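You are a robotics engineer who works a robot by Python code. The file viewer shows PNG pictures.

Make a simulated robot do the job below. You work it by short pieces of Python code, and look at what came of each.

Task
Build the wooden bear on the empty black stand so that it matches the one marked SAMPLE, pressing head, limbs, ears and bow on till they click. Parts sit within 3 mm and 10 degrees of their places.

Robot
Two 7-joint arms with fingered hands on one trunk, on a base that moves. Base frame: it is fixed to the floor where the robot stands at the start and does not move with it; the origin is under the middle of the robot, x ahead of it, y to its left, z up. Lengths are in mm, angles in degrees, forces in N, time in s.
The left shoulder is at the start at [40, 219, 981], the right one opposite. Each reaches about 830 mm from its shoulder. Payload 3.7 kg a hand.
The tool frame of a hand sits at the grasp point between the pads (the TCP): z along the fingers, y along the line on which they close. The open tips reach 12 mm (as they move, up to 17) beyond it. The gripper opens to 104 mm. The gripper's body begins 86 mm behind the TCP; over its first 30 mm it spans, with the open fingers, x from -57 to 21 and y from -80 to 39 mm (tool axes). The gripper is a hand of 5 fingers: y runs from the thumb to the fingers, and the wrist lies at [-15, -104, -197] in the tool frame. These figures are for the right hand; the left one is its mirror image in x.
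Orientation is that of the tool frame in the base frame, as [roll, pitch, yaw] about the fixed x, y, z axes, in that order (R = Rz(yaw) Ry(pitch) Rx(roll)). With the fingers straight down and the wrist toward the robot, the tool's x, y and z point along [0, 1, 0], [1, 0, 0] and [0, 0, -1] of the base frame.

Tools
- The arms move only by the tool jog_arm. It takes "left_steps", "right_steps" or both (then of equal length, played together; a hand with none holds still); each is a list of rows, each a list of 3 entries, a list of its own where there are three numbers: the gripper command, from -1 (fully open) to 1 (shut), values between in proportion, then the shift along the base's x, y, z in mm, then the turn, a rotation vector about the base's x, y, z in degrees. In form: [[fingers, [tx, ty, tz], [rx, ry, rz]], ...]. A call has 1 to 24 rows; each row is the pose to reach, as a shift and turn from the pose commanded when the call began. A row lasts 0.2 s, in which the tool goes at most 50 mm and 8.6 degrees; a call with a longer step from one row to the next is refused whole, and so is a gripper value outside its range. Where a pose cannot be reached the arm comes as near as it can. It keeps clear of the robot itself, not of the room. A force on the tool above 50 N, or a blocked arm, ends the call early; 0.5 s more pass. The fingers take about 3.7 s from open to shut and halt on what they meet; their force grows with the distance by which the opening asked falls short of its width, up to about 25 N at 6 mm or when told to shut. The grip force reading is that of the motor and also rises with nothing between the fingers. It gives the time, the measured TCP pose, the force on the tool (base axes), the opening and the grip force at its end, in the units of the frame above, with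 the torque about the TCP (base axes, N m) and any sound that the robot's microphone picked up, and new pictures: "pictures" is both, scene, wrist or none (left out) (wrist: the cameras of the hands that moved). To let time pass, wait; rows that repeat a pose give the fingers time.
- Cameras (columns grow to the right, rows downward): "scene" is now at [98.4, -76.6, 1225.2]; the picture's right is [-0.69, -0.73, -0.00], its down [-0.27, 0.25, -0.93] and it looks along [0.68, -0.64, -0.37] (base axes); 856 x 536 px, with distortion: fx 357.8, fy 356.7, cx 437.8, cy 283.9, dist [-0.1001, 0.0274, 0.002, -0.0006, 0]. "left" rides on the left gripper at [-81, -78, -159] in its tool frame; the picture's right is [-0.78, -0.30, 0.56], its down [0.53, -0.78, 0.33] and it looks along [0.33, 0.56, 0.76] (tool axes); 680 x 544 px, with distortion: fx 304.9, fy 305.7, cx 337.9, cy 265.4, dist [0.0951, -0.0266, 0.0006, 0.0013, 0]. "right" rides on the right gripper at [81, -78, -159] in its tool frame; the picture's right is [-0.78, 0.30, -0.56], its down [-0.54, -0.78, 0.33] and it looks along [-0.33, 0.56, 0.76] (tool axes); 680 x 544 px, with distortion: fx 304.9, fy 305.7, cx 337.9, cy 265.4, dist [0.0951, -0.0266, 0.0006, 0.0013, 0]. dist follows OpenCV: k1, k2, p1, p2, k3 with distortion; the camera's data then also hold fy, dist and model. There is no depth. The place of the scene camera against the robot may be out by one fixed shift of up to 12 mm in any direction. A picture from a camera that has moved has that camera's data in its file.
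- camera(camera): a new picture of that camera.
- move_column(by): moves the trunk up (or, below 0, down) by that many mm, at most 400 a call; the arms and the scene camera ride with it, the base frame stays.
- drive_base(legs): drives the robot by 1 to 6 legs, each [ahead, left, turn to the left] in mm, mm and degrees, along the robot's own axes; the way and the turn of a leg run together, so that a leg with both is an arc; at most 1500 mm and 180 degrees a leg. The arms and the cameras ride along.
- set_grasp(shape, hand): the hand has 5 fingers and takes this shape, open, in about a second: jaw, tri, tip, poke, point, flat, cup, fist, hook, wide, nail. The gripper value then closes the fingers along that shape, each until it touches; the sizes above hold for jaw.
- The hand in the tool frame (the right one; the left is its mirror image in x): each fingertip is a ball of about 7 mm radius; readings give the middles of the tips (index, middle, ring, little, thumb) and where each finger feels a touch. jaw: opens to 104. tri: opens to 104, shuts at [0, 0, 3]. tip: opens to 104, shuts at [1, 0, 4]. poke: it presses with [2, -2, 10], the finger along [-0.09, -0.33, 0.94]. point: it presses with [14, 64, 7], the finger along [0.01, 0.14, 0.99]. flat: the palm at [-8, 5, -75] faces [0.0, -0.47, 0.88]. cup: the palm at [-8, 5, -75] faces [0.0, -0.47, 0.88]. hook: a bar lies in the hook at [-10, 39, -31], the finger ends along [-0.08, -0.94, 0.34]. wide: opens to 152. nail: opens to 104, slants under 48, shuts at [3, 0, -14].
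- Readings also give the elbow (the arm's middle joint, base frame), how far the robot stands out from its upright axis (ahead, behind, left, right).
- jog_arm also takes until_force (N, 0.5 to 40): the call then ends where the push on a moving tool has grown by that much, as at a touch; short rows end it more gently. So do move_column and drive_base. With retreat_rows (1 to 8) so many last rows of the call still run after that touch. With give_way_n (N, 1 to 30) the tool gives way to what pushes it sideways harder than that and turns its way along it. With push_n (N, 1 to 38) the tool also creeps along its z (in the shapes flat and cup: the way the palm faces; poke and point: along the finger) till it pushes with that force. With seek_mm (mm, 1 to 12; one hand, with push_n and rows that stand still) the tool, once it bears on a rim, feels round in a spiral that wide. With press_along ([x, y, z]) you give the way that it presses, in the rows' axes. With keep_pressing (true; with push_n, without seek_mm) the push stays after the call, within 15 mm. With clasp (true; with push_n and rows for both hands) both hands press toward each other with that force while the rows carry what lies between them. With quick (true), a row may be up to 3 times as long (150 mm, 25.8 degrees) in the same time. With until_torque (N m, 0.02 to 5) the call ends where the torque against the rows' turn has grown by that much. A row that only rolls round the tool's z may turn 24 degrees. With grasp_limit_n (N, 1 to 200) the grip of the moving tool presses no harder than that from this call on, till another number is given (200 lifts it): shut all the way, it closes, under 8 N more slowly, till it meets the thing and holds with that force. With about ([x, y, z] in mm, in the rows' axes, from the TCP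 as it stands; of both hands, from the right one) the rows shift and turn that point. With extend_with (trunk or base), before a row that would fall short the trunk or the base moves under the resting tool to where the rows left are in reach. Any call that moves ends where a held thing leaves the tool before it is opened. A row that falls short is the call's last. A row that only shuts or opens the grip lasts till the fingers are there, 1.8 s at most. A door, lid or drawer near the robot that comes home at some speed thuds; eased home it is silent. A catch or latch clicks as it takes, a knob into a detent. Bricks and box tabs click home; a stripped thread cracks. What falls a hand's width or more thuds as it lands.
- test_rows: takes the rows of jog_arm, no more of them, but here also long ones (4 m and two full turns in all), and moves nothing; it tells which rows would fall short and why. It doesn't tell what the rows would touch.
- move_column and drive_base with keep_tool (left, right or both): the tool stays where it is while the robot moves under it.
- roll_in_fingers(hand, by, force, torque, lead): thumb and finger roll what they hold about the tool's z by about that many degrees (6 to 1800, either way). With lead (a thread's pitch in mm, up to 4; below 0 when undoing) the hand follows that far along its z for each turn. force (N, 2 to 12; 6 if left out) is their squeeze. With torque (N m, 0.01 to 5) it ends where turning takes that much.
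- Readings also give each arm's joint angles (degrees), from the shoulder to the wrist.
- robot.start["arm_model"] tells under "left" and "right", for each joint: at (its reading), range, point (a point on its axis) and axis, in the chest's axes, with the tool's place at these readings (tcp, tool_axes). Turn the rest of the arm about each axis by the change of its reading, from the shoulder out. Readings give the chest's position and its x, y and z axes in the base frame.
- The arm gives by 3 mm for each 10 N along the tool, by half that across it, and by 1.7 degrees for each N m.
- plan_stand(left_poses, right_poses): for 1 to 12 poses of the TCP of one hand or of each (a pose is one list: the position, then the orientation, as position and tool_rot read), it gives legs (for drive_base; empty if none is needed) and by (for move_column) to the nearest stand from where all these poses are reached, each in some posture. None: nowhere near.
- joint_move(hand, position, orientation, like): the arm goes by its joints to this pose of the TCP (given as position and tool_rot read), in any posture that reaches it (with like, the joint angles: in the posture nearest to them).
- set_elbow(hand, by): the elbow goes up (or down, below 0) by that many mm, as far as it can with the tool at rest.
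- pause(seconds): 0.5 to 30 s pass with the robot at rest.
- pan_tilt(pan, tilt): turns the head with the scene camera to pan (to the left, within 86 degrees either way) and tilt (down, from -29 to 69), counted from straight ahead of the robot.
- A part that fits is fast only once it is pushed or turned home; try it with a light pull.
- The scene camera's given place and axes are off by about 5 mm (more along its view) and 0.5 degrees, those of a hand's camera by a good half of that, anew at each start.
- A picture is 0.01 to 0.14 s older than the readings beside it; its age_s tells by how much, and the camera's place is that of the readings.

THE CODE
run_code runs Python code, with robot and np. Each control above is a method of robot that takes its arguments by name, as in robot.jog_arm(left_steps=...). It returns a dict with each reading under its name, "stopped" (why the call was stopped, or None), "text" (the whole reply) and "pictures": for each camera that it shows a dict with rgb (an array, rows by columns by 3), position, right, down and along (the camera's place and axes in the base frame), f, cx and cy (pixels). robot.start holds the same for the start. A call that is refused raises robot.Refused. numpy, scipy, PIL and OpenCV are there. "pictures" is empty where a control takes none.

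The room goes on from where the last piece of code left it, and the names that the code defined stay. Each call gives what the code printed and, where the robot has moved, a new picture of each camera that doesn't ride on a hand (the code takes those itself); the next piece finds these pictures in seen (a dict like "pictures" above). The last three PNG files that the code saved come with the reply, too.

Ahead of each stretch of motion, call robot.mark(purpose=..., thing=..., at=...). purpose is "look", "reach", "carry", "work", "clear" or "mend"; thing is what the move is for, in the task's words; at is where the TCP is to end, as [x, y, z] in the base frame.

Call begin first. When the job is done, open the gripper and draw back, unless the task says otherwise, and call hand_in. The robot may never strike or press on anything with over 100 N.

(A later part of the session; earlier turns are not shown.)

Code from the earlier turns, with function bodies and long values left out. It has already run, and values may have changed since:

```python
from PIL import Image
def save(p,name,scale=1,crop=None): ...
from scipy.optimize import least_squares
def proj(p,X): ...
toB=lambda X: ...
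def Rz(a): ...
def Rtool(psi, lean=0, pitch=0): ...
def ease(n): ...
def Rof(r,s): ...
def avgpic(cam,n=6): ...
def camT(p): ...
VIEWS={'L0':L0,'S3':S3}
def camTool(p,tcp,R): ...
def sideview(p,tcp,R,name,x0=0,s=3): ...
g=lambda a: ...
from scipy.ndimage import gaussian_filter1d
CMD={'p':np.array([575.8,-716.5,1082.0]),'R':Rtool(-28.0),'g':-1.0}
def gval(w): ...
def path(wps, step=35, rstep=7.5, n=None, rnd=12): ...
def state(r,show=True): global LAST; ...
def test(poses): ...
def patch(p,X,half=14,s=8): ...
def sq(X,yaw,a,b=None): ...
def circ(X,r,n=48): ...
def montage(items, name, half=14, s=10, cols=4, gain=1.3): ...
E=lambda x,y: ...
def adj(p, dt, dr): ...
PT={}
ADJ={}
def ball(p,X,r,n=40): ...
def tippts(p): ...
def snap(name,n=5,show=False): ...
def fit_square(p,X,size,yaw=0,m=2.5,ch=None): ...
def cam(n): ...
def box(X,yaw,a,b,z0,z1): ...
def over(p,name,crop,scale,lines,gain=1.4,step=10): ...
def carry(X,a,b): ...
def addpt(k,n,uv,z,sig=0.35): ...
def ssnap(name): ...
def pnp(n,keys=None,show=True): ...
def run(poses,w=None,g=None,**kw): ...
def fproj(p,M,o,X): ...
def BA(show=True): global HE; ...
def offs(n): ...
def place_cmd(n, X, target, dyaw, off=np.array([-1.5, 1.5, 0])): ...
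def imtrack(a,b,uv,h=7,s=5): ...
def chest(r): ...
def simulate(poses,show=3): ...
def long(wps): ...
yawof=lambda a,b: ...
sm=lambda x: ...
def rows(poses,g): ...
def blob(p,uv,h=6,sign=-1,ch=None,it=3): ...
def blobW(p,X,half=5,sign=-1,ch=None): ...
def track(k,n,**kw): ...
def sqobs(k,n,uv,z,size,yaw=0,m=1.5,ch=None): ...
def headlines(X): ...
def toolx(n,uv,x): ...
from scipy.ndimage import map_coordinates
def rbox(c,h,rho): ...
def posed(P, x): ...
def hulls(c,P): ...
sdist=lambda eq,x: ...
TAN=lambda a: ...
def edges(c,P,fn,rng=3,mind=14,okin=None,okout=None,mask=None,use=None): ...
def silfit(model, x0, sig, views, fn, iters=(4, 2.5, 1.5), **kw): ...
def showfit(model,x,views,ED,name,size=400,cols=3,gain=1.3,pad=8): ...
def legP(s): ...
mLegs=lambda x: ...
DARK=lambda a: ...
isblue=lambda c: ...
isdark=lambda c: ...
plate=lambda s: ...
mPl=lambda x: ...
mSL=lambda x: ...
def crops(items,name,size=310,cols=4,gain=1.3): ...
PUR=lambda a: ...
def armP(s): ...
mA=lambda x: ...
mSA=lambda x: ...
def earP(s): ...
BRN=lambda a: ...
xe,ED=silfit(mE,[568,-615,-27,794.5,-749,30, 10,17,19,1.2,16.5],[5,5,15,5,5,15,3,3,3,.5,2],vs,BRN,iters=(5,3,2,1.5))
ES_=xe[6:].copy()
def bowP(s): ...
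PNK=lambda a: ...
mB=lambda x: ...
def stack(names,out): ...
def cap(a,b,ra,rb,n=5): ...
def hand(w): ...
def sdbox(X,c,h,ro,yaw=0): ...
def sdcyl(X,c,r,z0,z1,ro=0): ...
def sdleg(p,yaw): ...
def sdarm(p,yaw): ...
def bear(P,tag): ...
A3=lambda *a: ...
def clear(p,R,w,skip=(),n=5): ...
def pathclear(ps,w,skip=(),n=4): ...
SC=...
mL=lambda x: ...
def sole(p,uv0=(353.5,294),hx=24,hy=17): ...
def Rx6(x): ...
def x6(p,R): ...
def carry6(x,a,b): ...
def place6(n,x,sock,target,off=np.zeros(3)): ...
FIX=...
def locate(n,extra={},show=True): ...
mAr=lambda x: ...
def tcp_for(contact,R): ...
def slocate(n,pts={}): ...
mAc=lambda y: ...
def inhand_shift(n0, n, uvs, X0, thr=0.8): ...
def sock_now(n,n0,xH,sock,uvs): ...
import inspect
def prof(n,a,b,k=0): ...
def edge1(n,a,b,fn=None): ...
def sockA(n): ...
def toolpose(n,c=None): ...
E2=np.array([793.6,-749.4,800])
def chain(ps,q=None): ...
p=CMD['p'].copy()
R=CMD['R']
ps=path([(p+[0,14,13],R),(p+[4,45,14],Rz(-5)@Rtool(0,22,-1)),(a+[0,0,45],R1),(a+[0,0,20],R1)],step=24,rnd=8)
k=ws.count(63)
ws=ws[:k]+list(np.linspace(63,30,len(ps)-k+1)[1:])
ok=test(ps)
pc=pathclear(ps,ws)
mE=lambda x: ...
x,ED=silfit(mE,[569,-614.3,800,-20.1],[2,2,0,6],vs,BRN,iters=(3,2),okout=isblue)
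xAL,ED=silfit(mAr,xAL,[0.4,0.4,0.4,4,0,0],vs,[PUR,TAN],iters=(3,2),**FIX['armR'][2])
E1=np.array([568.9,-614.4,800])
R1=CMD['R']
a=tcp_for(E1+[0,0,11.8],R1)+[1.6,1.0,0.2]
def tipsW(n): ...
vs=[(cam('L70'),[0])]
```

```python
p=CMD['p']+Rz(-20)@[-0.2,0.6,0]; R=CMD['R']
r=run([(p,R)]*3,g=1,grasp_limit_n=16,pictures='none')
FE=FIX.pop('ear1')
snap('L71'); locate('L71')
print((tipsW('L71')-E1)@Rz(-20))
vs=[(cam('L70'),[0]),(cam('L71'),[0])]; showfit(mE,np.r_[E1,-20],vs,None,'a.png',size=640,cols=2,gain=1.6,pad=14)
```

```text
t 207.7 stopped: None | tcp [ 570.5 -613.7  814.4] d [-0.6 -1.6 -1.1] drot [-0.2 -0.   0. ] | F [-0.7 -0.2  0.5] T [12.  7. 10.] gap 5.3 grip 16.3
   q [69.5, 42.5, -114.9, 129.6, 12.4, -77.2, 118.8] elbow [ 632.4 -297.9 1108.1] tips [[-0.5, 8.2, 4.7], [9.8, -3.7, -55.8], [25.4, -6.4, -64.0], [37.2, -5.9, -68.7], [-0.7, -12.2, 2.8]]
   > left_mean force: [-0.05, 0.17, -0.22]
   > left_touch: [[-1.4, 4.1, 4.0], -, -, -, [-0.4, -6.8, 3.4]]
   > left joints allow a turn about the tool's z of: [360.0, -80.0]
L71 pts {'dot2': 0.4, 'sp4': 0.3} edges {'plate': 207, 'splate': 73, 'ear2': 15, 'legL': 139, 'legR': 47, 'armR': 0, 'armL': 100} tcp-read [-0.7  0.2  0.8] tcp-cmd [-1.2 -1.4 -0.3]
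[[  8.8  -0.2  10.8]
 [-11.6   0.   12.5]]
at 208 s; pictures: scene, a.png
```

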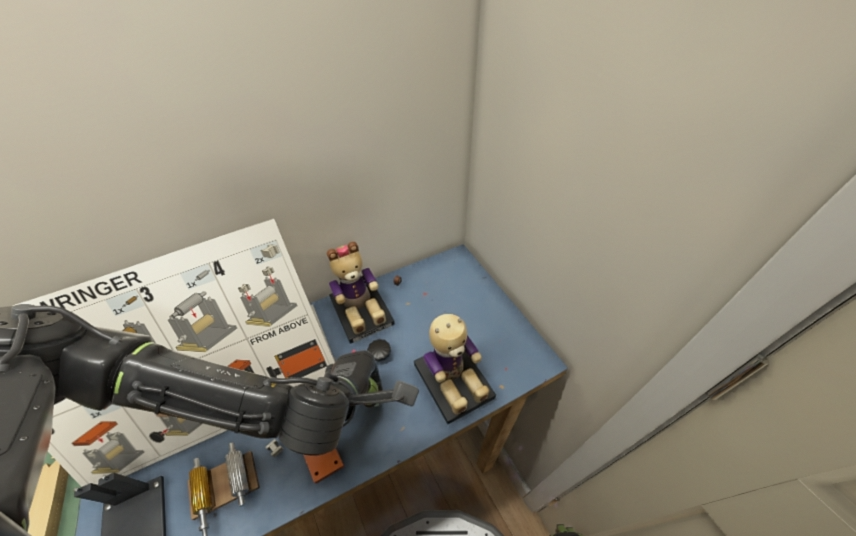

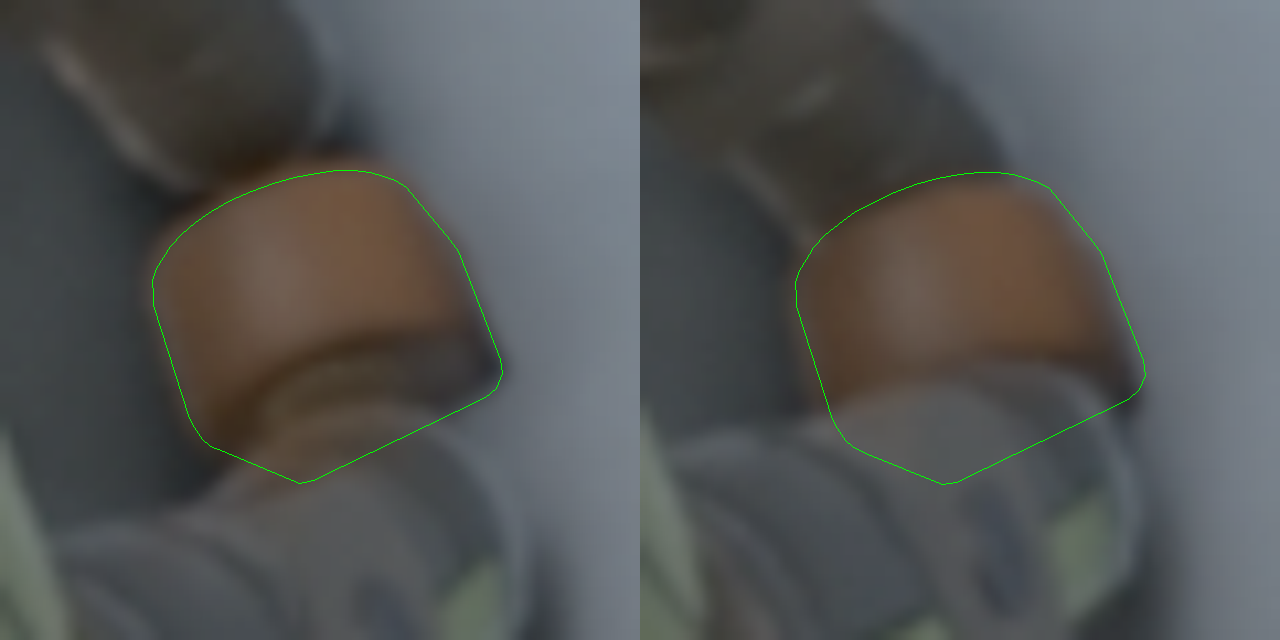

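```python
def earsurf():
    T,W_,H,rx,Wb=ES_; P=[];N=[]
    for t in np.linspace(0,np.pi,25):
        for x in np.linspace(-T/2+0.3,T/2-0.3,12): P.append([x,W_/2*np.cos(t),H-W_/2+W_/2*np.sin(t)]); N.append([0,np.cos(t),np.sin(t)])
    return np.array(P),np.array(N)
LUM=lambda a:a@[0.299,0.587,0.114]
RED=lambda a:2*(a[...,0]-a[...,1])
res={}
for n in ('L69','L70','L71'):
    c=cam(n); ctr=proj(c,E1+[0,0,10])[0]; th=proj(c,tipsW(n)[1])[0]; dr=(th-ctr)/np.linalg.norm(th-ctr)
    vs=[(c,[0],lambda q,ctr=ctr,dr=dr:(q-ctr)@dr<4)]
    x,ED=silfit(mE,np.r_[E1,-20],[2,2,0,3],vs,RED,iters=(3.5,2.5),mind=8); res[n]=x; print(n,x,(x[:3]-E1)@Rz(-20))
    showfit(mE,x,vs,ED,n+'.png',size=420,cols=1,gain=1.6)
im=Image.new('RGB',(1260,420)); [im.paste(Image.open(n+'.png'),(420*i,0)) for i,n in enumerate(res)]; im.save('a.png')
g=lambda n: Image.fromarray(np.clip((LUM(VIEWS[n]['rgb'].astype(float))-25)*3.5,0,255).astype(np.uint8)).crop((330,310,380,360)).resize((640,640),Image.BICUBIC)
im=Image.new('L',(1280,640)); im.paste(g('L70'),(0,0)); im.paste(g('L71'),(640,0)); im.save('b.png')
p,R=toolpose('L71'); print('touch mid',(p+R@[-0.9,-1.35,3.7]-E1)@Rz(-20))
```

```text
n 27 median|res| px 0.1
L69 [ 569.  -614.6  800.   -19.7] [ 0.2 -0.2  0. ]
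n 27 median|res| px 0.22
L70 [ 569.3 -614.6  800.   -18.8] [ 0.5 -0.   0. ]
n 26 median|res| px 0.1
L71 [ 568.8 -613.9  800.   -22.4] [-0.3  0.5  0. ]
touch mid [-0.8 -0.4 11.8]
at 208 s; pictures: L71.png, a.png, b.png
```

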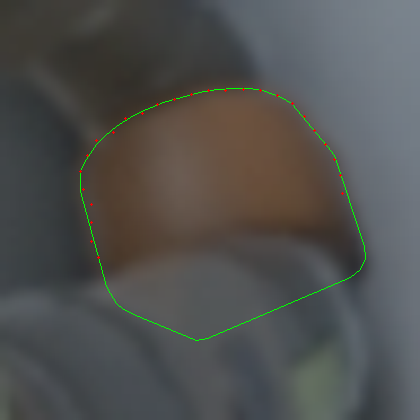

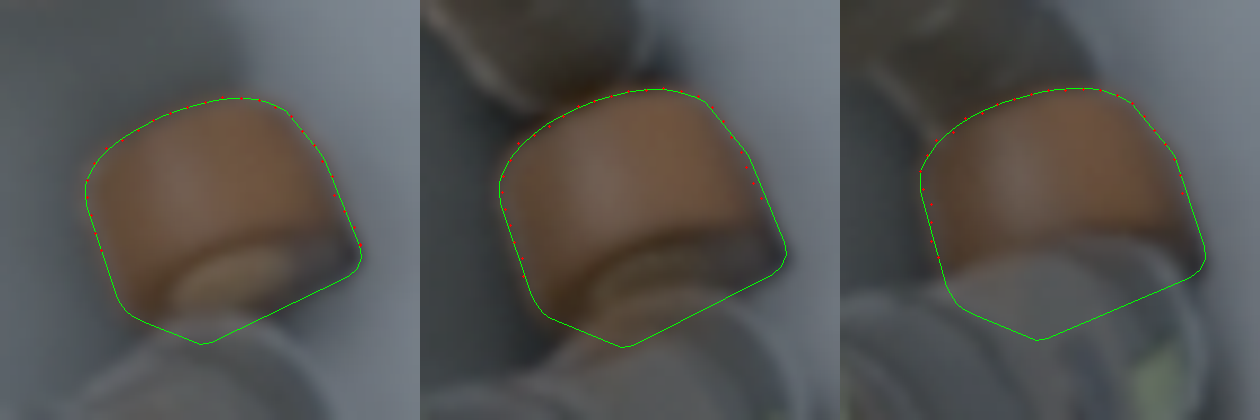

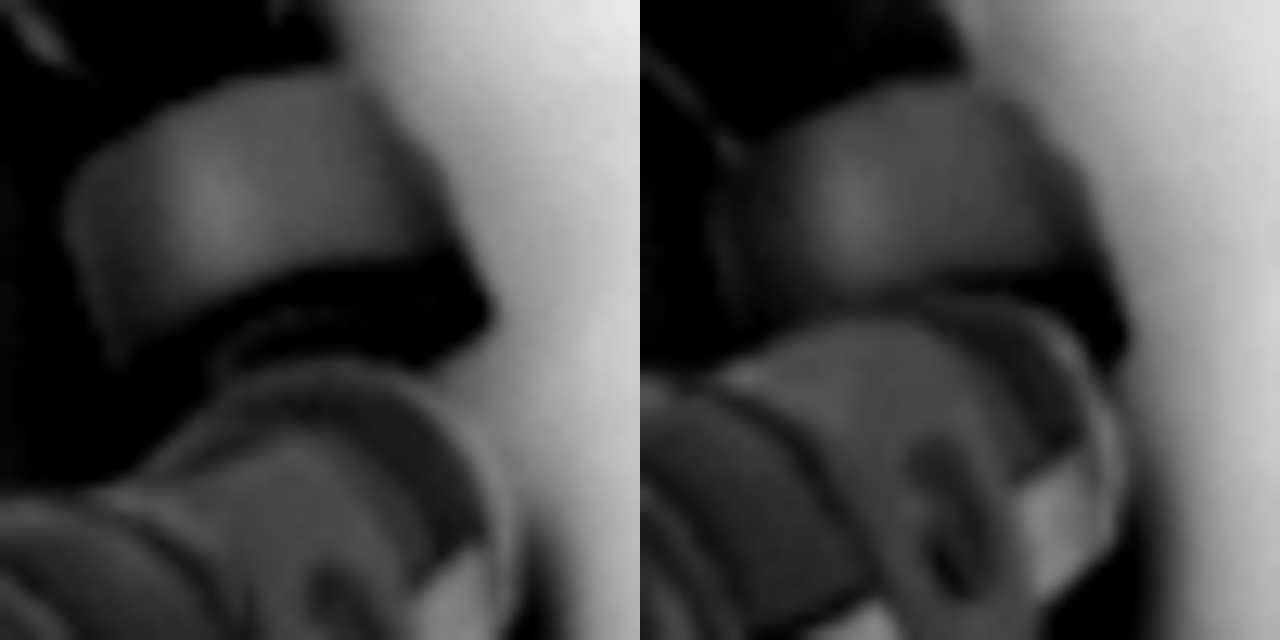

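```python
SC.pop('ear1',None)
xH=np.array([568.5,-613.8,800,-23.3,0,0.])
Z3=np.zeros(3)
t,Rt=place6('L71',xH,Z3,PT['hL']+[0,0,6],np.array([-1.5,-1.2,-1.0])); print(t)
p=CMD['p'].copy()
ps=path([(p+[0,-2,30],None),(t+[2,48,4],Rz(-5)@Rt),(t+[0,14,4],Rt),(t,Rt)],step=28,rnd=18)
for q,_ in ps: print(q)
ok=test(ps); pc=pathclear(ps,11); print(pc)
if ok and pc[0][0]>4:
    robot.mark(purpose='carry',thing='first ear',at=list(toB(t-[0,0,11])))
    r=run(ps,pictures='none'); snap('L72'); locate('L72'); save(VIEWS['L72'],'a.png',1.5)
    xx=carry6(xH,cam('L71'),cam('L72')); print(xx)
    showfit(mE,xx,[(cam('L72'),[0])],None,'b.png',size=800,cols=1,gain=1.4,pad=25)
    montage([(k,cam('L72'),PT[k],[sq(PT[k],0,4.3)]) for k in ('hL','hC','hR')],'c.png',half=8,s=20,cols=3)
```

```text
[ 560.9 -720.7  972.8]
[ 571.1 -613.   829.4]
[ 570.4 -619.2  856.1]
[ 568.8 -630.2  881.6]
[ 567.2 -641.5  906.9]
[ 565.7 -652.8  932.3]
[ 564.1 -664.2  957.7]
[ 562.5 -680.8  974.8]
[ 561.1 -707.2  975.7]
[ 560.9 -720.7  972.8]
every row is in reach
[(12.5, 0, 'ttip', 'table'), (12.7, 0, 'itip', 'table'), (13.2, 8, 'ttip', 'head'), (13.9, 8, 'itip', 'head')]
t 210.1 stopped: None | tcp [ 560.6 -721.9  973.1] d [-0.3 -1.2  0.3] drot [-0.2 -0.2  0.2] | F [-0.3  0.3  0.1] T [-37.  19.  50.] gap 5.5 grip 16.1
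   q [92.2, 14.8, -99.8, 121.3, 55.5, -103.1, 140.1] elbow [ 641.4 -460.2 1213. ] tips [[-0.5, 8.2, 4.7], [8.8, -1.3, -58.4], [24.9, -4.4, -66.2], [37.9, -5.0, -69.9], [-0.3, -11.2, 2.6]]
   > left_touch: [[-1.6, 5.1, 3.8], -, -, -, [-1.0, -6.1, 3.6]]
   > left joints allow a turn about the tool's z of: [110.0, -40.0]
L72 pts {'spot': 0.4, 'dot2': 0.2, 'sp4': 0.0} edges {'plate': 138, 'splate': 50, 'ear2': 21, 'legL': 94, 'legR': 87, 'armR': 52, 'armL': 41} tcp-read [ 0.3  1.1 -0.7] tcp-cmd [ 0.  -0.1 -0.4]
[ 559.7 -721.7  957.2    0.2   -0.3    0.4]
at 210 s; pictures: scene, a.png, b.png, c.png
```

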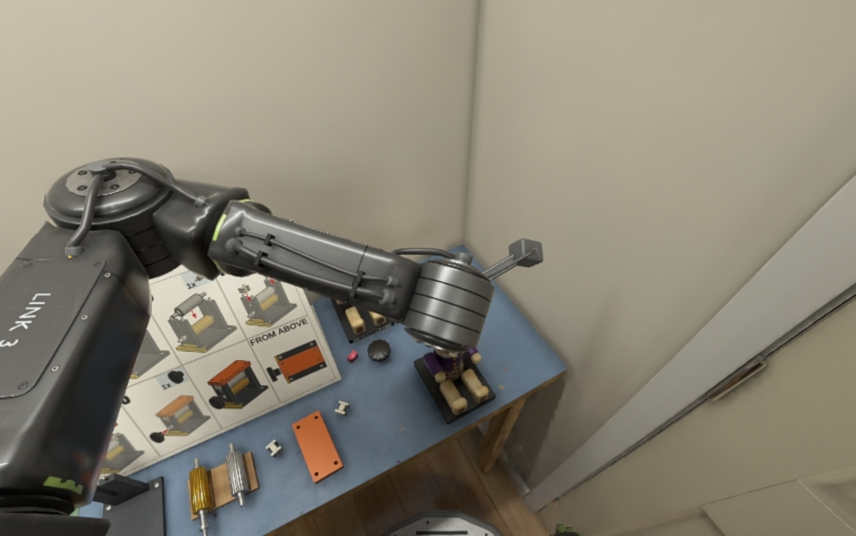

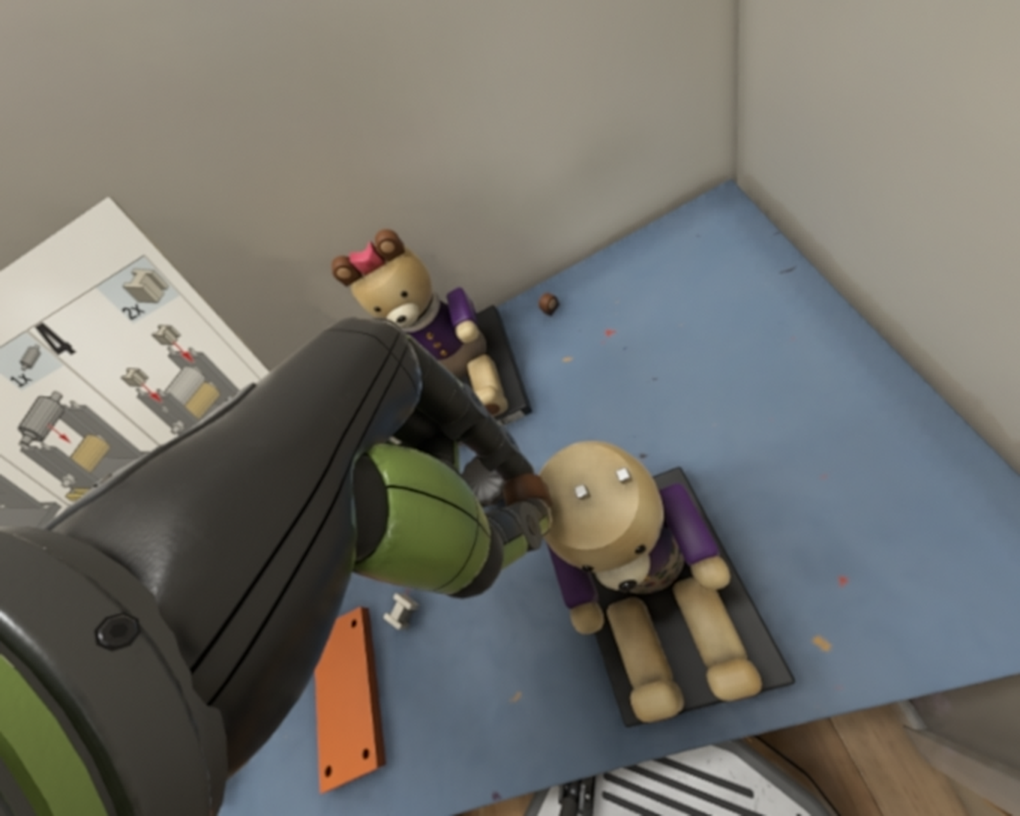

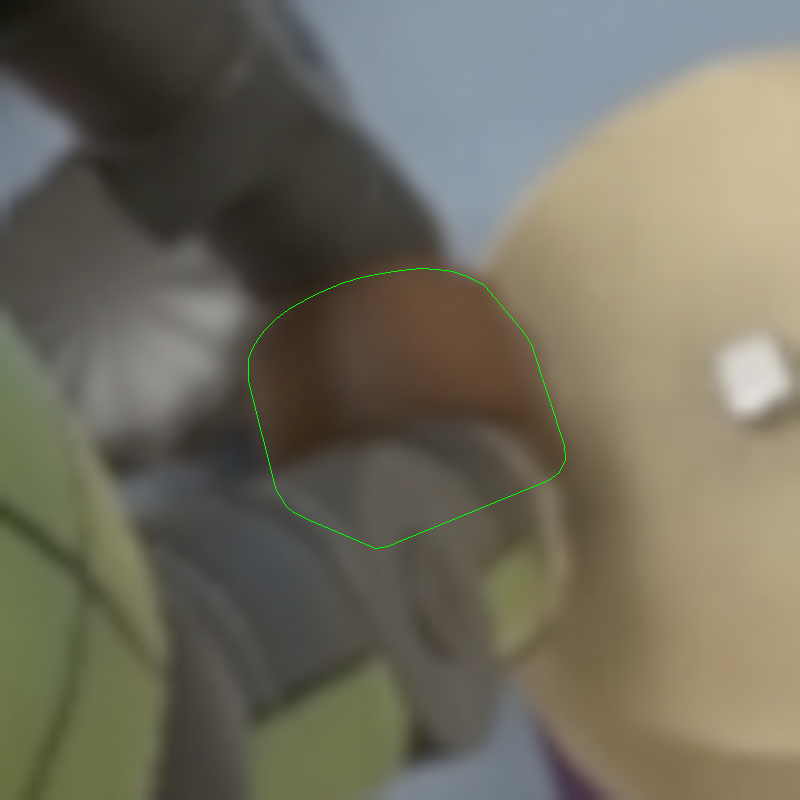

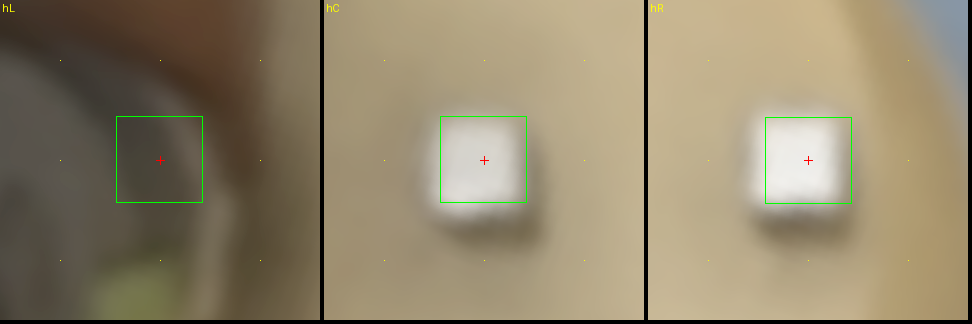

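```python
def pegoff(n,ks=('hC','hR')):
    out=[]
    for k in ks:
        c=cam(n); t_=np.linspace(-5,5,51); A,B=np.meshgrid(t_,t_,indexing='ij'); uv=proj(c,PT[k]+np.stack([A.ravel(),B.ravel(),0*A.ravel()],1))
        b=map_coordinates(c['rgb'][...,2].astype(float),[uv[:,1],uv[:,0]],order=1); lo=np.percentile(b,40); hi=np.percentile(b,95); w=np.clip((b-lo)/(hi-lo)-0.3,0,0.4)
        out.append([w@A.ravel()/w.sum(),w@B.ravel()/w.sum(),0])
    return np.array(out)
print(pegoff('L72').round(2).tolist())
for a_,b_ in [((350,313),(353,323)),((355,311),(356,321)),((344,316),(349,324))]:
    print(edge1('L71',a_,b_),edge1('L72',a_,b_))
xH2=carry6(xH,cam('L71'),cam('L72'))+[0.6,0,0,0,0,0]
def earrel(n,k='hL',n0='L72',ks=('hC','hR')): return carry6(xH2,cam(n0),cam(n))[:3]-PT[k]-pegoff(n,ks).mean(0)
d=earrel('L72'); print(d)
p=CMD['p'].copy(); R=CMD['R']
r=run([(p+[-0.6*d[0],-0.6*d[1],-2],R),(p+[-d[0],-d[1],-5.4],R)],until_force=3.5,pictures='none')
snap('L73'); locate('L73'); print(earrel('L73'),pegoff('L73').round(2).tolist())
showfit(mE,carry6(xH2,cam('L72'),cam('L73')),[(cam('L73'),[0])],None,'b.png',size=800,cols=1,gain=1.4,pad=25)
```

```text
[[-0.27, 0.46, 0.0], [0.02, 0.66, 0.0]]
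[350.9 315.9] [350.8 315.6]
[355.4 315. ] [355.4 314.7]
[345.2 317.9] [345.4 318.3]
[2.1 0.4 6.6]
t 211.2 stopped: None | tcp [ 556.8 -722.5  967.9] d [-1.9 -1.3  0.5] drot [-0.2 -0.1  0.2] | F [ 0.9 -0.1  0.6] T [-32.  -3.  10.] gap 4.9 grip 16.2
   q [91.4, 14.3, -100.3, 121.2, 54.6, -103.2, 140.7] elbow [ 640.9 -460.1 1209.8] tips [[-0.7, 10.1, 3.3], [8.8, -1.3, -58.4], [24.9, -4.4, -66.2], [37.9, -5.0, -69.9], [-0.3, -11.2, 2.6]]
   > left_touch: [[-1.5, 5.3, 4.1], -, -, -, [-0.8, -5.7, 3.2]]
   > left joints allow a turn about the tool's z of: [110.0, -40.0]
L73 pts {'spot': 0.5, 'dot2': 0.4, 'sp4': 0.0} edges {'plate': 133, 'splate': 45, 'ear2': 19, 'legL': 97, 'legR': 86, 'armR': 52, 'armL': 47} tcp-read [ 0.9  0.4 -1.3] tcp-cmd [-1.  -0.9 -0.8]
[-1.1 -0.7  0.8] [[-0.16, 0.4, 0.0], [0.02, 0.57, 0.0]]
at 211 s; pictures: scene, b.png
```

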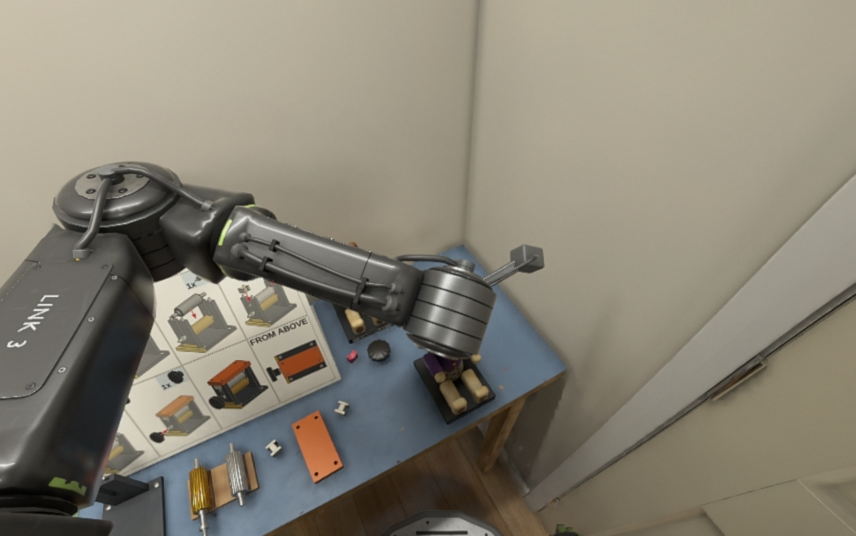

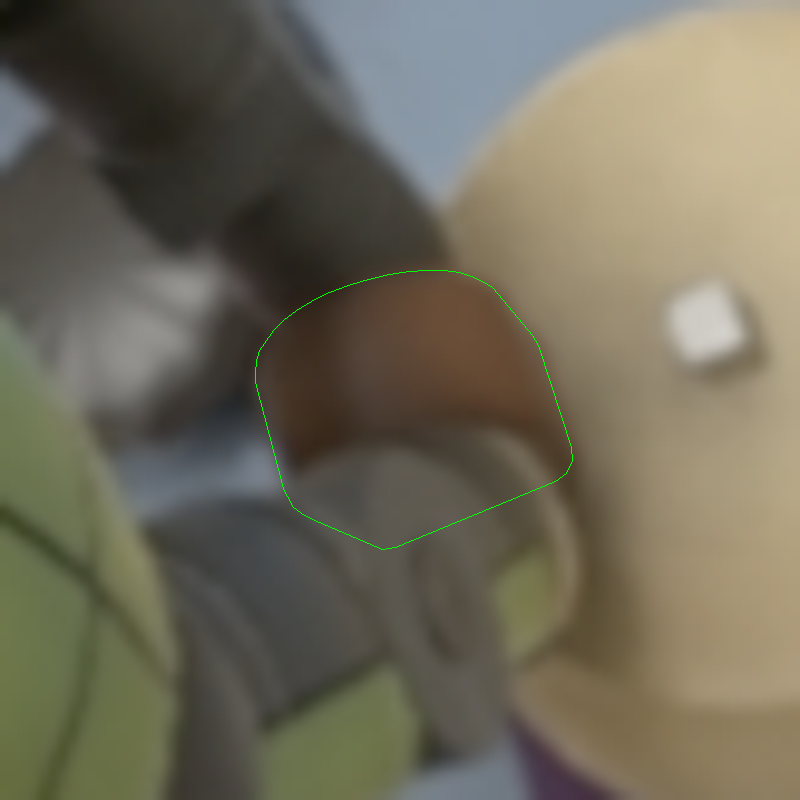

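```python
p=CMD['p'].copy()+[1.0,0.6,0]; R=CMD['R']
robot.mark(purpose='work',thing='first ear',at=list(toB(p-[0,0,7])))
r=run([(p+[0,0,-d],R) for d in (0.5,1.8,3.1,4.4,5.7,7.0,8.3)],until_force=3.5,pictures='none')
snap('L74'); locate('L74'); print(earrel('L74'),pegoff('L74').round(2).tolist())
showfit(mE,carry6(xH2,cam('L72'),cam('L74')),[(cam('L74'),[0])],None,'b.png',size=800,cols=1,gain=1.4,pad=25)
```

```text
t 213.5 stopped: stopped in row 7 (left hand): the force on the tool changed by as much as was asked; the commanded pose now lies on the row's line, as far along as the tool got | tcp [ 558.8 -722.1  961.3] d [-1.  -1.6 -0. ] drot [-0.2 -0.2  0.2] | F [0.5 0.7 0.6] T [-21. -46.  20.] gap 4.8 grip 16.6
   q [90.7, 14.4, -101.0, 121.1, 53.6, -102.9, 140.9] elbow [ 639.9 -460.4 1200.9] tips [[-0.7, 10.1, 3.3], [8.8, -1.3, -58.4], [24.9, -4.4, -66.2], [37.9, -5.0, -69.9], [-0.3, -11.2, 2.6]]
   > left_touch: [[-1.0, 4.9, 4.4], -, -, -, [-1.8, -5.8, 4.0]]
   > left joints allow a turn about the tool's z of: [340.0, -40.0]
   > heard: snap
   > stopped in row 7 (left hand): the force on the tool changed by as much as was asked; the commanded pose now lies on the row's line, as far along as the tool got
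L74 pts {'spot': 0.6, 'dot2': 0.2, 'sp4': 0.1} edges {'plate': 133, 'splate': 45, 'ear2': 23, 'legL': 100, 'legR': 88, 'armR': 51, 'armL': 47} tcp-read [-0.   1.3 -1. ] tcp-cmd [-1.  -0.2 -1. ]
[ 0.3  0.1 -5.5] [[-0.61, 0.78, 0.0], [-0.19, 0.97, 0.0]]
at 214 s; pictures: scene, b.png
```

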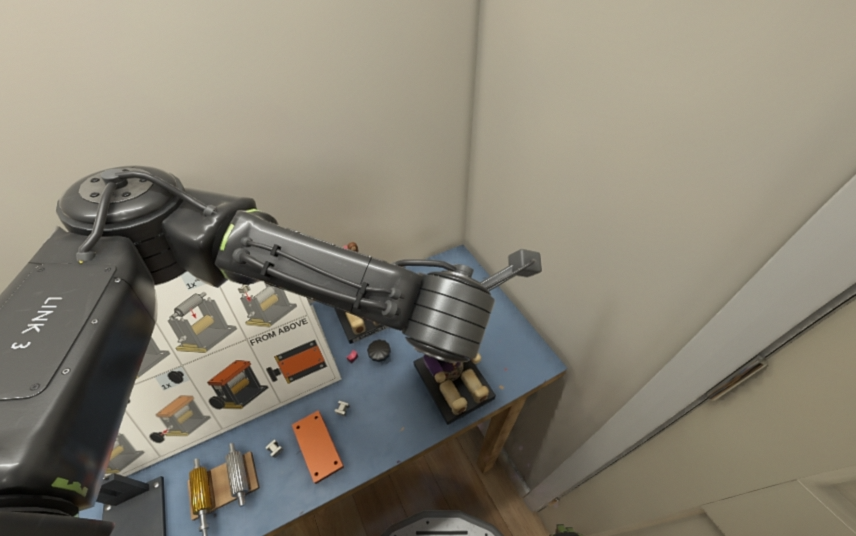

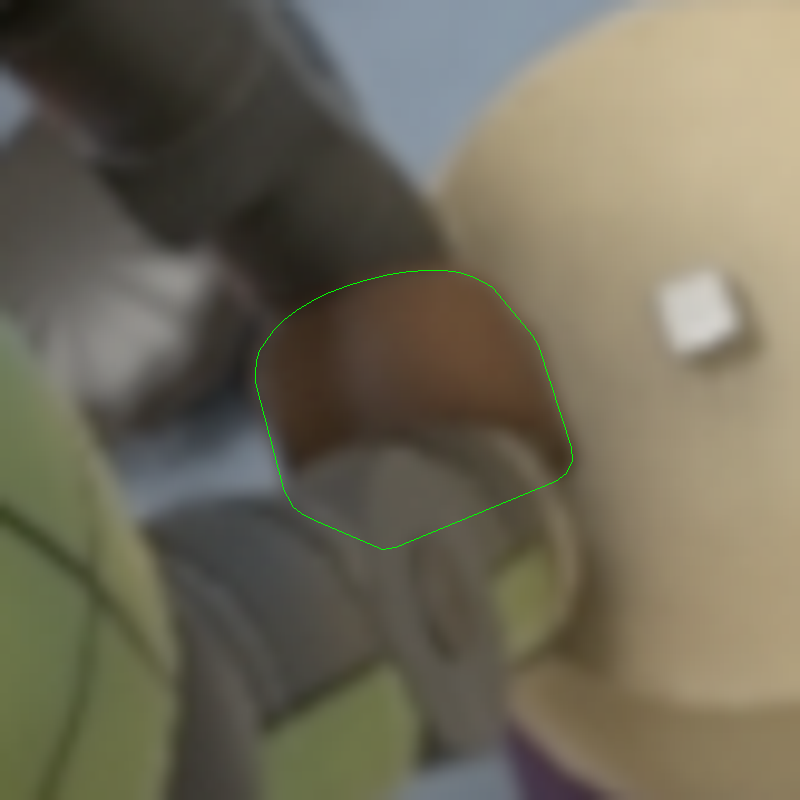

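```python
HT=945.3
SC['earL']=lambda X:sdbox(X,[558.3,-722.6,HT+9.2],[5.5,8.6,9.2],3,0)
print(xe)
for lean in (-10,-5,0,5):
  for pitch in (0,4):
    R1=Rtool(34,lean,pitch); R2=Rtool(2,lean,pitch)
    a=tcp_for(E2+[0,0,11.8],R1); b=tcp_for(PT['hR']+[0,0,11.8+6],R2)
    ps=path([(CMD['p']+[0,0,26],None),(np.array([690,-765,975]),Rtool(20,lean,pitch)),(a+[-5,-8,50],R1),(a,R1),(a+[-5,-8,50],R1),(b+[60,-4,10],Rtool(10,lean,pitch)),(b,R2)])
    o=chain(ps); i=np.argmin([np.linalg.norm(p-a) for p,_ in ps])
    print(lean,pitch,'maxe',round(max(e for _,e,_ in o),1),o[i][0].round(0),o[-1][0].round(0),[c for c in clear(a,R1,28,('ear2',),8) if c[2][:2] in('s_','wa')][:3], 'elb',o[i][2][3].round(0),'wr',o[i][2][5].round(0))
```

```text
[ 569.  -614.3  -20.1  793.6 -749.4   34.    10.9   17.2   18.4    1.7   15.4]
-10 0 maxe 10.1 [  73.  -18. -107.    8.   61.  -82.   94.] [  93.   -1.  -99.   96.   67. -110.  121.] [(-0.1, 'palm', 'wallB'), (1.5, 'index', 'wallB'), (14.2, 'curl', 's_armR')] elb [ 532. -599. 1109.] wr [ 710. -816. 1023.]
-10 4 maxe 11.1 [  72.  -19. -109.    8.   59.  -83.   96.] [  93.   -3. -101.   97.   65. -112.  124.] [(3.9, 'index', 'wallB'), (4.5, 'palm', 'wallB'), (15.7, 'itip', 'wallB')] elb [ 525. -603. 1105.] wr [ 699. -822. 1015.]
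-5 0 maxe 0.1 [  74.  -11. -106.   22.   59.  -82.  103.] [  93.    1.  -99.  101.   65. -108.  125.] [(3.5, 'index', 'wallB'), (3.8, 'palm', 'wallB'), (8.4, 'curl', 's_armR')] elb [ 560. -575. 1114.] wr [ 708. -811. 1021.]
-5 4 maxe 0.1 [  73.  -14. -108.   19.   57.  -83.  105.] [  93.   -0. -100.  101.   63. -110.  128.] [(5.8, 'index', 'wallB'), (8.5, 'palm', 'wallB'), (11.3, 'curl', 's_armR')] elb [ 550. -583. 1110.] wr [ 696. -818. 1013.]
0 0 maxe 0.0 [  76.   -4. -105.   38.   57.  -83.  114.] [  93.    4.  -99.  105.   62. -105.  129.] [(3.1, 'curl', 's_armR'), (4.6, 'curl', 's_stubs'), (5.4, 'index', 'wallB')] elb [ 588. -543. 1120.] wr [ 698. -796. 1020.]
0 4 maxe 0.0 [  75.   -5. -108.   37.   55.  -84.  115.] [  93.    2. -100.  106.   60. -108.  131.] [(5.8, 'curl', 's_armR'), (7.4, 'curl', 's_stubs'), (7.6, 'index', 'wallB')] elb [ 582. -551. 1117.] wr [ 687. -804. 1013.]
5 0 maxe 0.0 [  76.    1. -105.   47.   53.  -82.  121.] [  92.    6.  -99.  109.   59. -103.  133.] [(-3.6, 'curl', 's_armR'), (-1.5, 'curl', 's_stubs'), (0.6, 'palm', 's_armR')] elb [ 603. -520. 1121.] wr [ 688. -782. 1018.]
5 4 maxe 0.0 [  76.   -1. -107.   47.   51.  -83.  123.] [  93.    5. -101.  110.   57. -106.  135.] [(-0.7, 'curl', 's_armR'), (2.0, 'curl', 's_stubs'), (3.0, 'palm', 's_armR')] elb [ 598. -529. 1120.] wr [ 677. -789. 1010.]
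at 214 s; pictures: none, as the robot has not moved
```

```python
print(SC['wallB'](np.array([[800,-750,900.],[800,-700,900.]])), SC['wallR'](np.array([[700,-900,1000.]])))
c=cam('L72')
L=[np.array([[u,v,800.] for v in np.linspace(-600,-960,20)]) for u in (820,830,840,850)]+[np.array([[u,v,800.] for u in np.linspace(500,850,20)]) for v in (-940,-950)]
over(c,'a.png',(300,90,560,290),4.5,L,gain=1.3,step=20)
c=cam('L65')
over(c,'b.png',(200,0,460,200),4.5,L,gain=1.3,step=20)
for k in ('s_armR','s_stubs','s_head','s_plate','s_ears'):
    for z in (810,876,920,955): print(k,z,SC[k](np.array([[783,-720,z]])).round(1),end=' | ')
    print()
```

```text
[43. 43.] [49.]
s_armR 810 [64.9] | s_armR 876 [26.8] | s_armR 920 [45.1] | s_armR 955 [75.7] | 
s_stubs 810 [54.3] | s_stubs 876 [26.6] | s_stubs 920 [52.6] | s_stubs 955 [84.5] | 
s_head 810 [100.] | s_head 876 [48.9] | s_head 920 [38.5] | s_head 955 [41.3] | 
s_plate 810 [20.1] | s_plate 876 [63.5] | s_plate 920 [106.1] | s_plate 955 [140.6] | 
s_ears 810 [141.5] | s_ears 876 [80.9] | s_ears 920 [48.3] | s_ears 955 [40.] |
at 214 s; pictures: a.png, b.png
```

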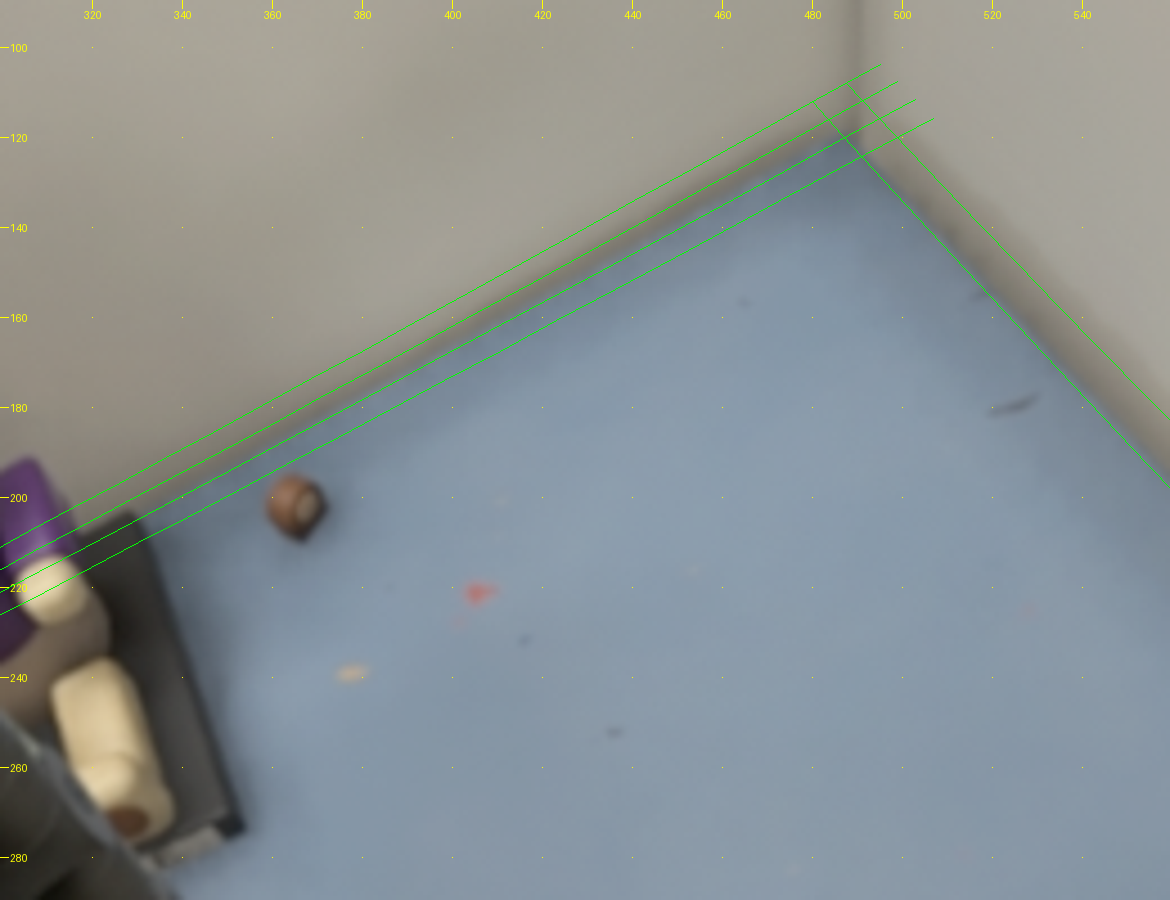

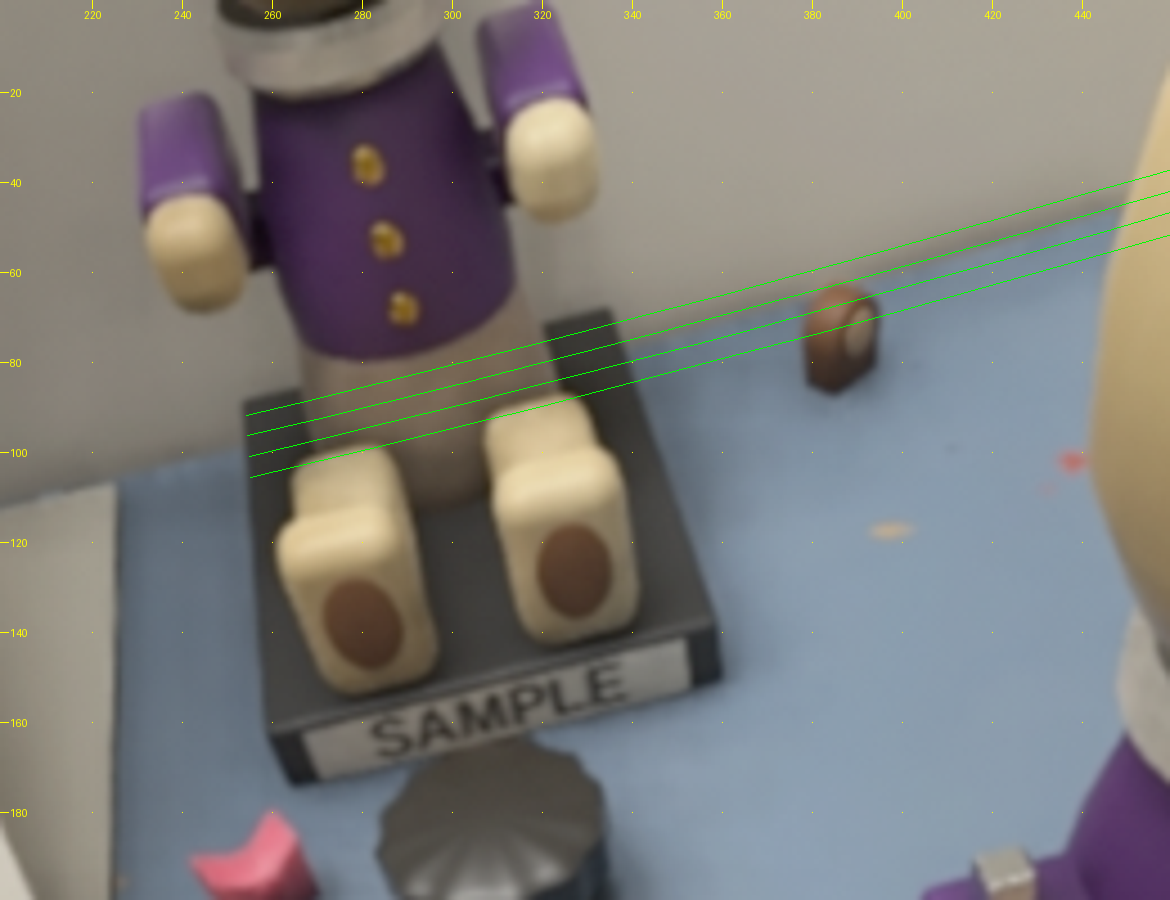

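```python
def corner_plane(n):
    c=cam(n); g=LUM(c['rgb'].astype(float)); out=[]
    for z in np.linspace(830,900,8):
        X=np.array([850,-954,z]); d=X-c['position']; d[2]=0; d/=np.linalg.norm(d); nn=np.array([-d[1],d[0],0]); t_=np.linspace(-20,20,81); uv=proj(c,X+t_[:,None]*nn)
        if uv.min()<3 or uv[:,0].max()>676 or uv[:,1].max()>540: continue
        out.append(map_coordinates(g,[uv[:,1],uv[:,0]],order=1))
    if len(out)<3: return None
    pr=gaussian_filter1d(np.mean(out,0),2); i=pr.argmin()
    if i<5 or i>75 or pr.min()<70: return None
    return nn[:2],t_[i]
O=[(n,corner_plane(n)) for n in ADJ if n.startswith('L')]; O=[(n,o) for n,o in O if o]
A=np.array([o[0] for _,o in O]); b=np.array([o[1] for _,o in O])
s=least_squares(lambda x:A@x-b,[0,0],loss='soft_l1',f_scale=0.5); print(len(O),s.x+[850,-954],np.degrees(np.arctan2(A[:,0],A[:,1])).round(0),s.fun.round(1))
R1=Rtool(34,-3,5); a=tcp_for(E2+[0,0,11.8],R1)
p=CMD['p'].copy(); R=CMD['R']
ps=path([(p+[0,0,30],R),(np.array([660,-760,980]),Rtool(17,0,4)),(a+[-22,-14,85],R1),(a+[-3,-5,45],R1),(a+[0,-1,20],R1)],step=30,rnd=10)
for q,_ in ps: print(q)
ok=test(ps); pc=pathclear(ps,25,skip=('earL',),n=8); print(pc, pathclear(ps,25,n=3))
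print(test(ps+[(a+[2,0,-2],R1)]))
```

```text
24 [ 843.2 -948.7] [28. 21. 20. 20. 28. 29. 29. 29. 15. 15. 22. 22. 22.  9. 29. 29. 29. 29. 33. 33. 33. 26. 26. 26.] [-0.5 -0.4  0.7  0.1 -1.  -0.1 -0.6 -0.1 -0.1 -0.1 -0.1 -0.1 -0.1  0.2 -0.2 -0.2  0.3 -0.2  0.4  0.3  0.3  0.3  0.3  0.3]
[ 559.7 -720.5  975.7]
[ 572.  -725.4  989.9]
[ 598.7 -735.9  986.9]
[ 625.4 -746.4  983.9]
[ 652.1 -756.8  980.8]
[ 676.5 -760.5  968.2]
[ 700.  -761.2  951.5]
[ 723.5 -761.9  934.7]
[ 746.9 -762.6  918. ]
[ 769.6 -762.9  900.6]
[ 783.1 -757.9  876.1]
[ 791.9 -752.7  849.6]
[ 793.6 -750.4  835.4]
every row is in reach
[(7.7, 12, 'index', 'wallB'), (10.1, 0, 'ttip', 'head'), (11.0, 0, 'itip', 'head'), (11.3, 12, 'palm', 'wallB'), (13.0, 12, 'ttip', 'ear2'), (15.9, 12, 'curl', 's_armR'), (17.8, 0, 'thumb', 'earL'), (19.6, 11, 'itip', 'wallB')] [(6.7, 0, 'ttip', 'earL'), (7.7, 12, 'index', 'wallB'), (9.5, 0, 'itip', 'earL')]
every row is in reach
True
at 214 s; pictures: scene
```

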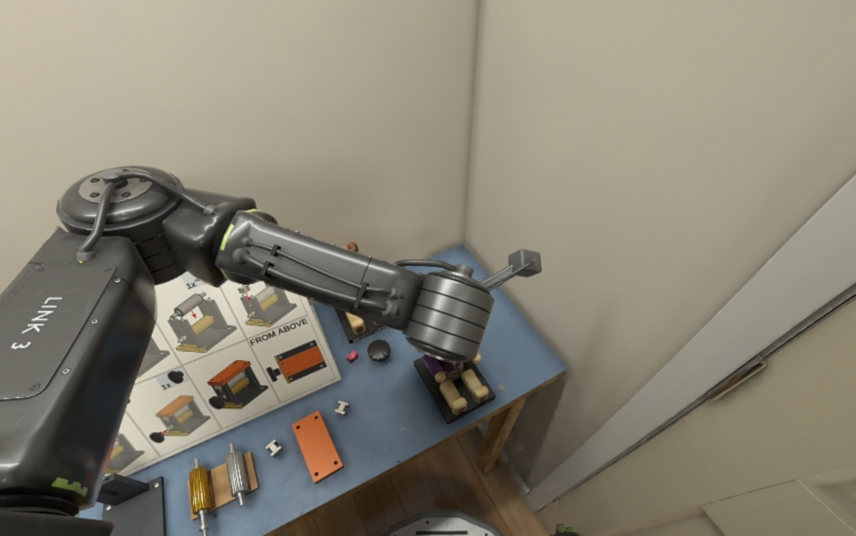

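```python
ps=path([(p+[0,0,31],R),(np.array([660,-760,980]),Rtool(17,0,4)),(a+[-24,-14,85],R1),(a+[-5,-5,48],R1),(a+[-2,-1,21],R1)],step=28,rnd=10)
robot.mark(purpose='clear',thing='first ear',at=list(toB(p)))
r=run([(p,R)],w=25,pictures='none')
if 'pop' not in r['text'] and r['left_finger_gap']>20:
    robot.mark(purpose='reach',thing='second ear',at=list(toB(a)))
    r=run(ps,w=25,pictures='none')
    snap('L75'); locate('L75'); save(VIEWS['L75'],'a.png',1.5)
    vs=[(cam('L75'),[0])]
    x,ED=silfit(mE,np.r_[E2,34],[2,2,0,6],vs,RED,iters=(4,2.5),mind=8); print(x)
    showfit(mE,x,vs,ED,'b.png',size=700,cols=1,gain=1.6,pad=14)
```

```text
t 214.8 stopped: None | tcp [ 558.4 -722.4  961.2] d [-1.4 -1.9 -0.1] drot [-0.2 -0.1  0.2] | F [ 0.5 -0.2 -0.3] T [  2.  10. -10.] gap 27.9 grip 0.0
   q [90.7, 14.4, -101.0, 121.1, 53.6, -102.9, 140.9] elbow [ 639.9 -460.4 1200.9] tips [[0.1, 19.9, 4.1], [8.2, -4.2, -49.3], [24.7, -5.4, -57.2], [36.5, -8.4, -63.0], [0.4, -20.6, 3.1]]
   > left_mean force: [0.12, 0.1, 0.35]
   > left joints allow a turn about the tool's z of: [340.0, -40.0]
t 218.8 stopped: None | tcp [ 789.8 -751.3  836.6] d [-1.8 -0.9  0.2] drot [ 0.2 -0.3  0. ] | F [-0.1  0.4 -0.4] T [ 12.   7. -10.] gap 27.9 grip 0.0
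   q [73.1, -6.7, -96.6, 34.2, 44.3, -89.7, 110.0] elbow [ 572.7 -556.9 1109.9] tips [[0.1, 19.9, 4.1], [7.2, -4.3, -47.6], [25.2, -7.3, -55.8], [37.0, -7.2, -61.7], [0.4, -20.6, 3.1]]
   > left joints allow a turn about the tool's z of: [140.0, 0.0]
L75 pts {} edges {'splate': 47, 'ear2': 9} tcp-read [-0.9  0.7 -0.1] tcp-cmd [-2.6 -0.2  0.1]
n 46 median|res| px 0.19
[ 793.3 -749.3  800.    35.8]
at 219 s; pictures: scene, a.png, b.png
```

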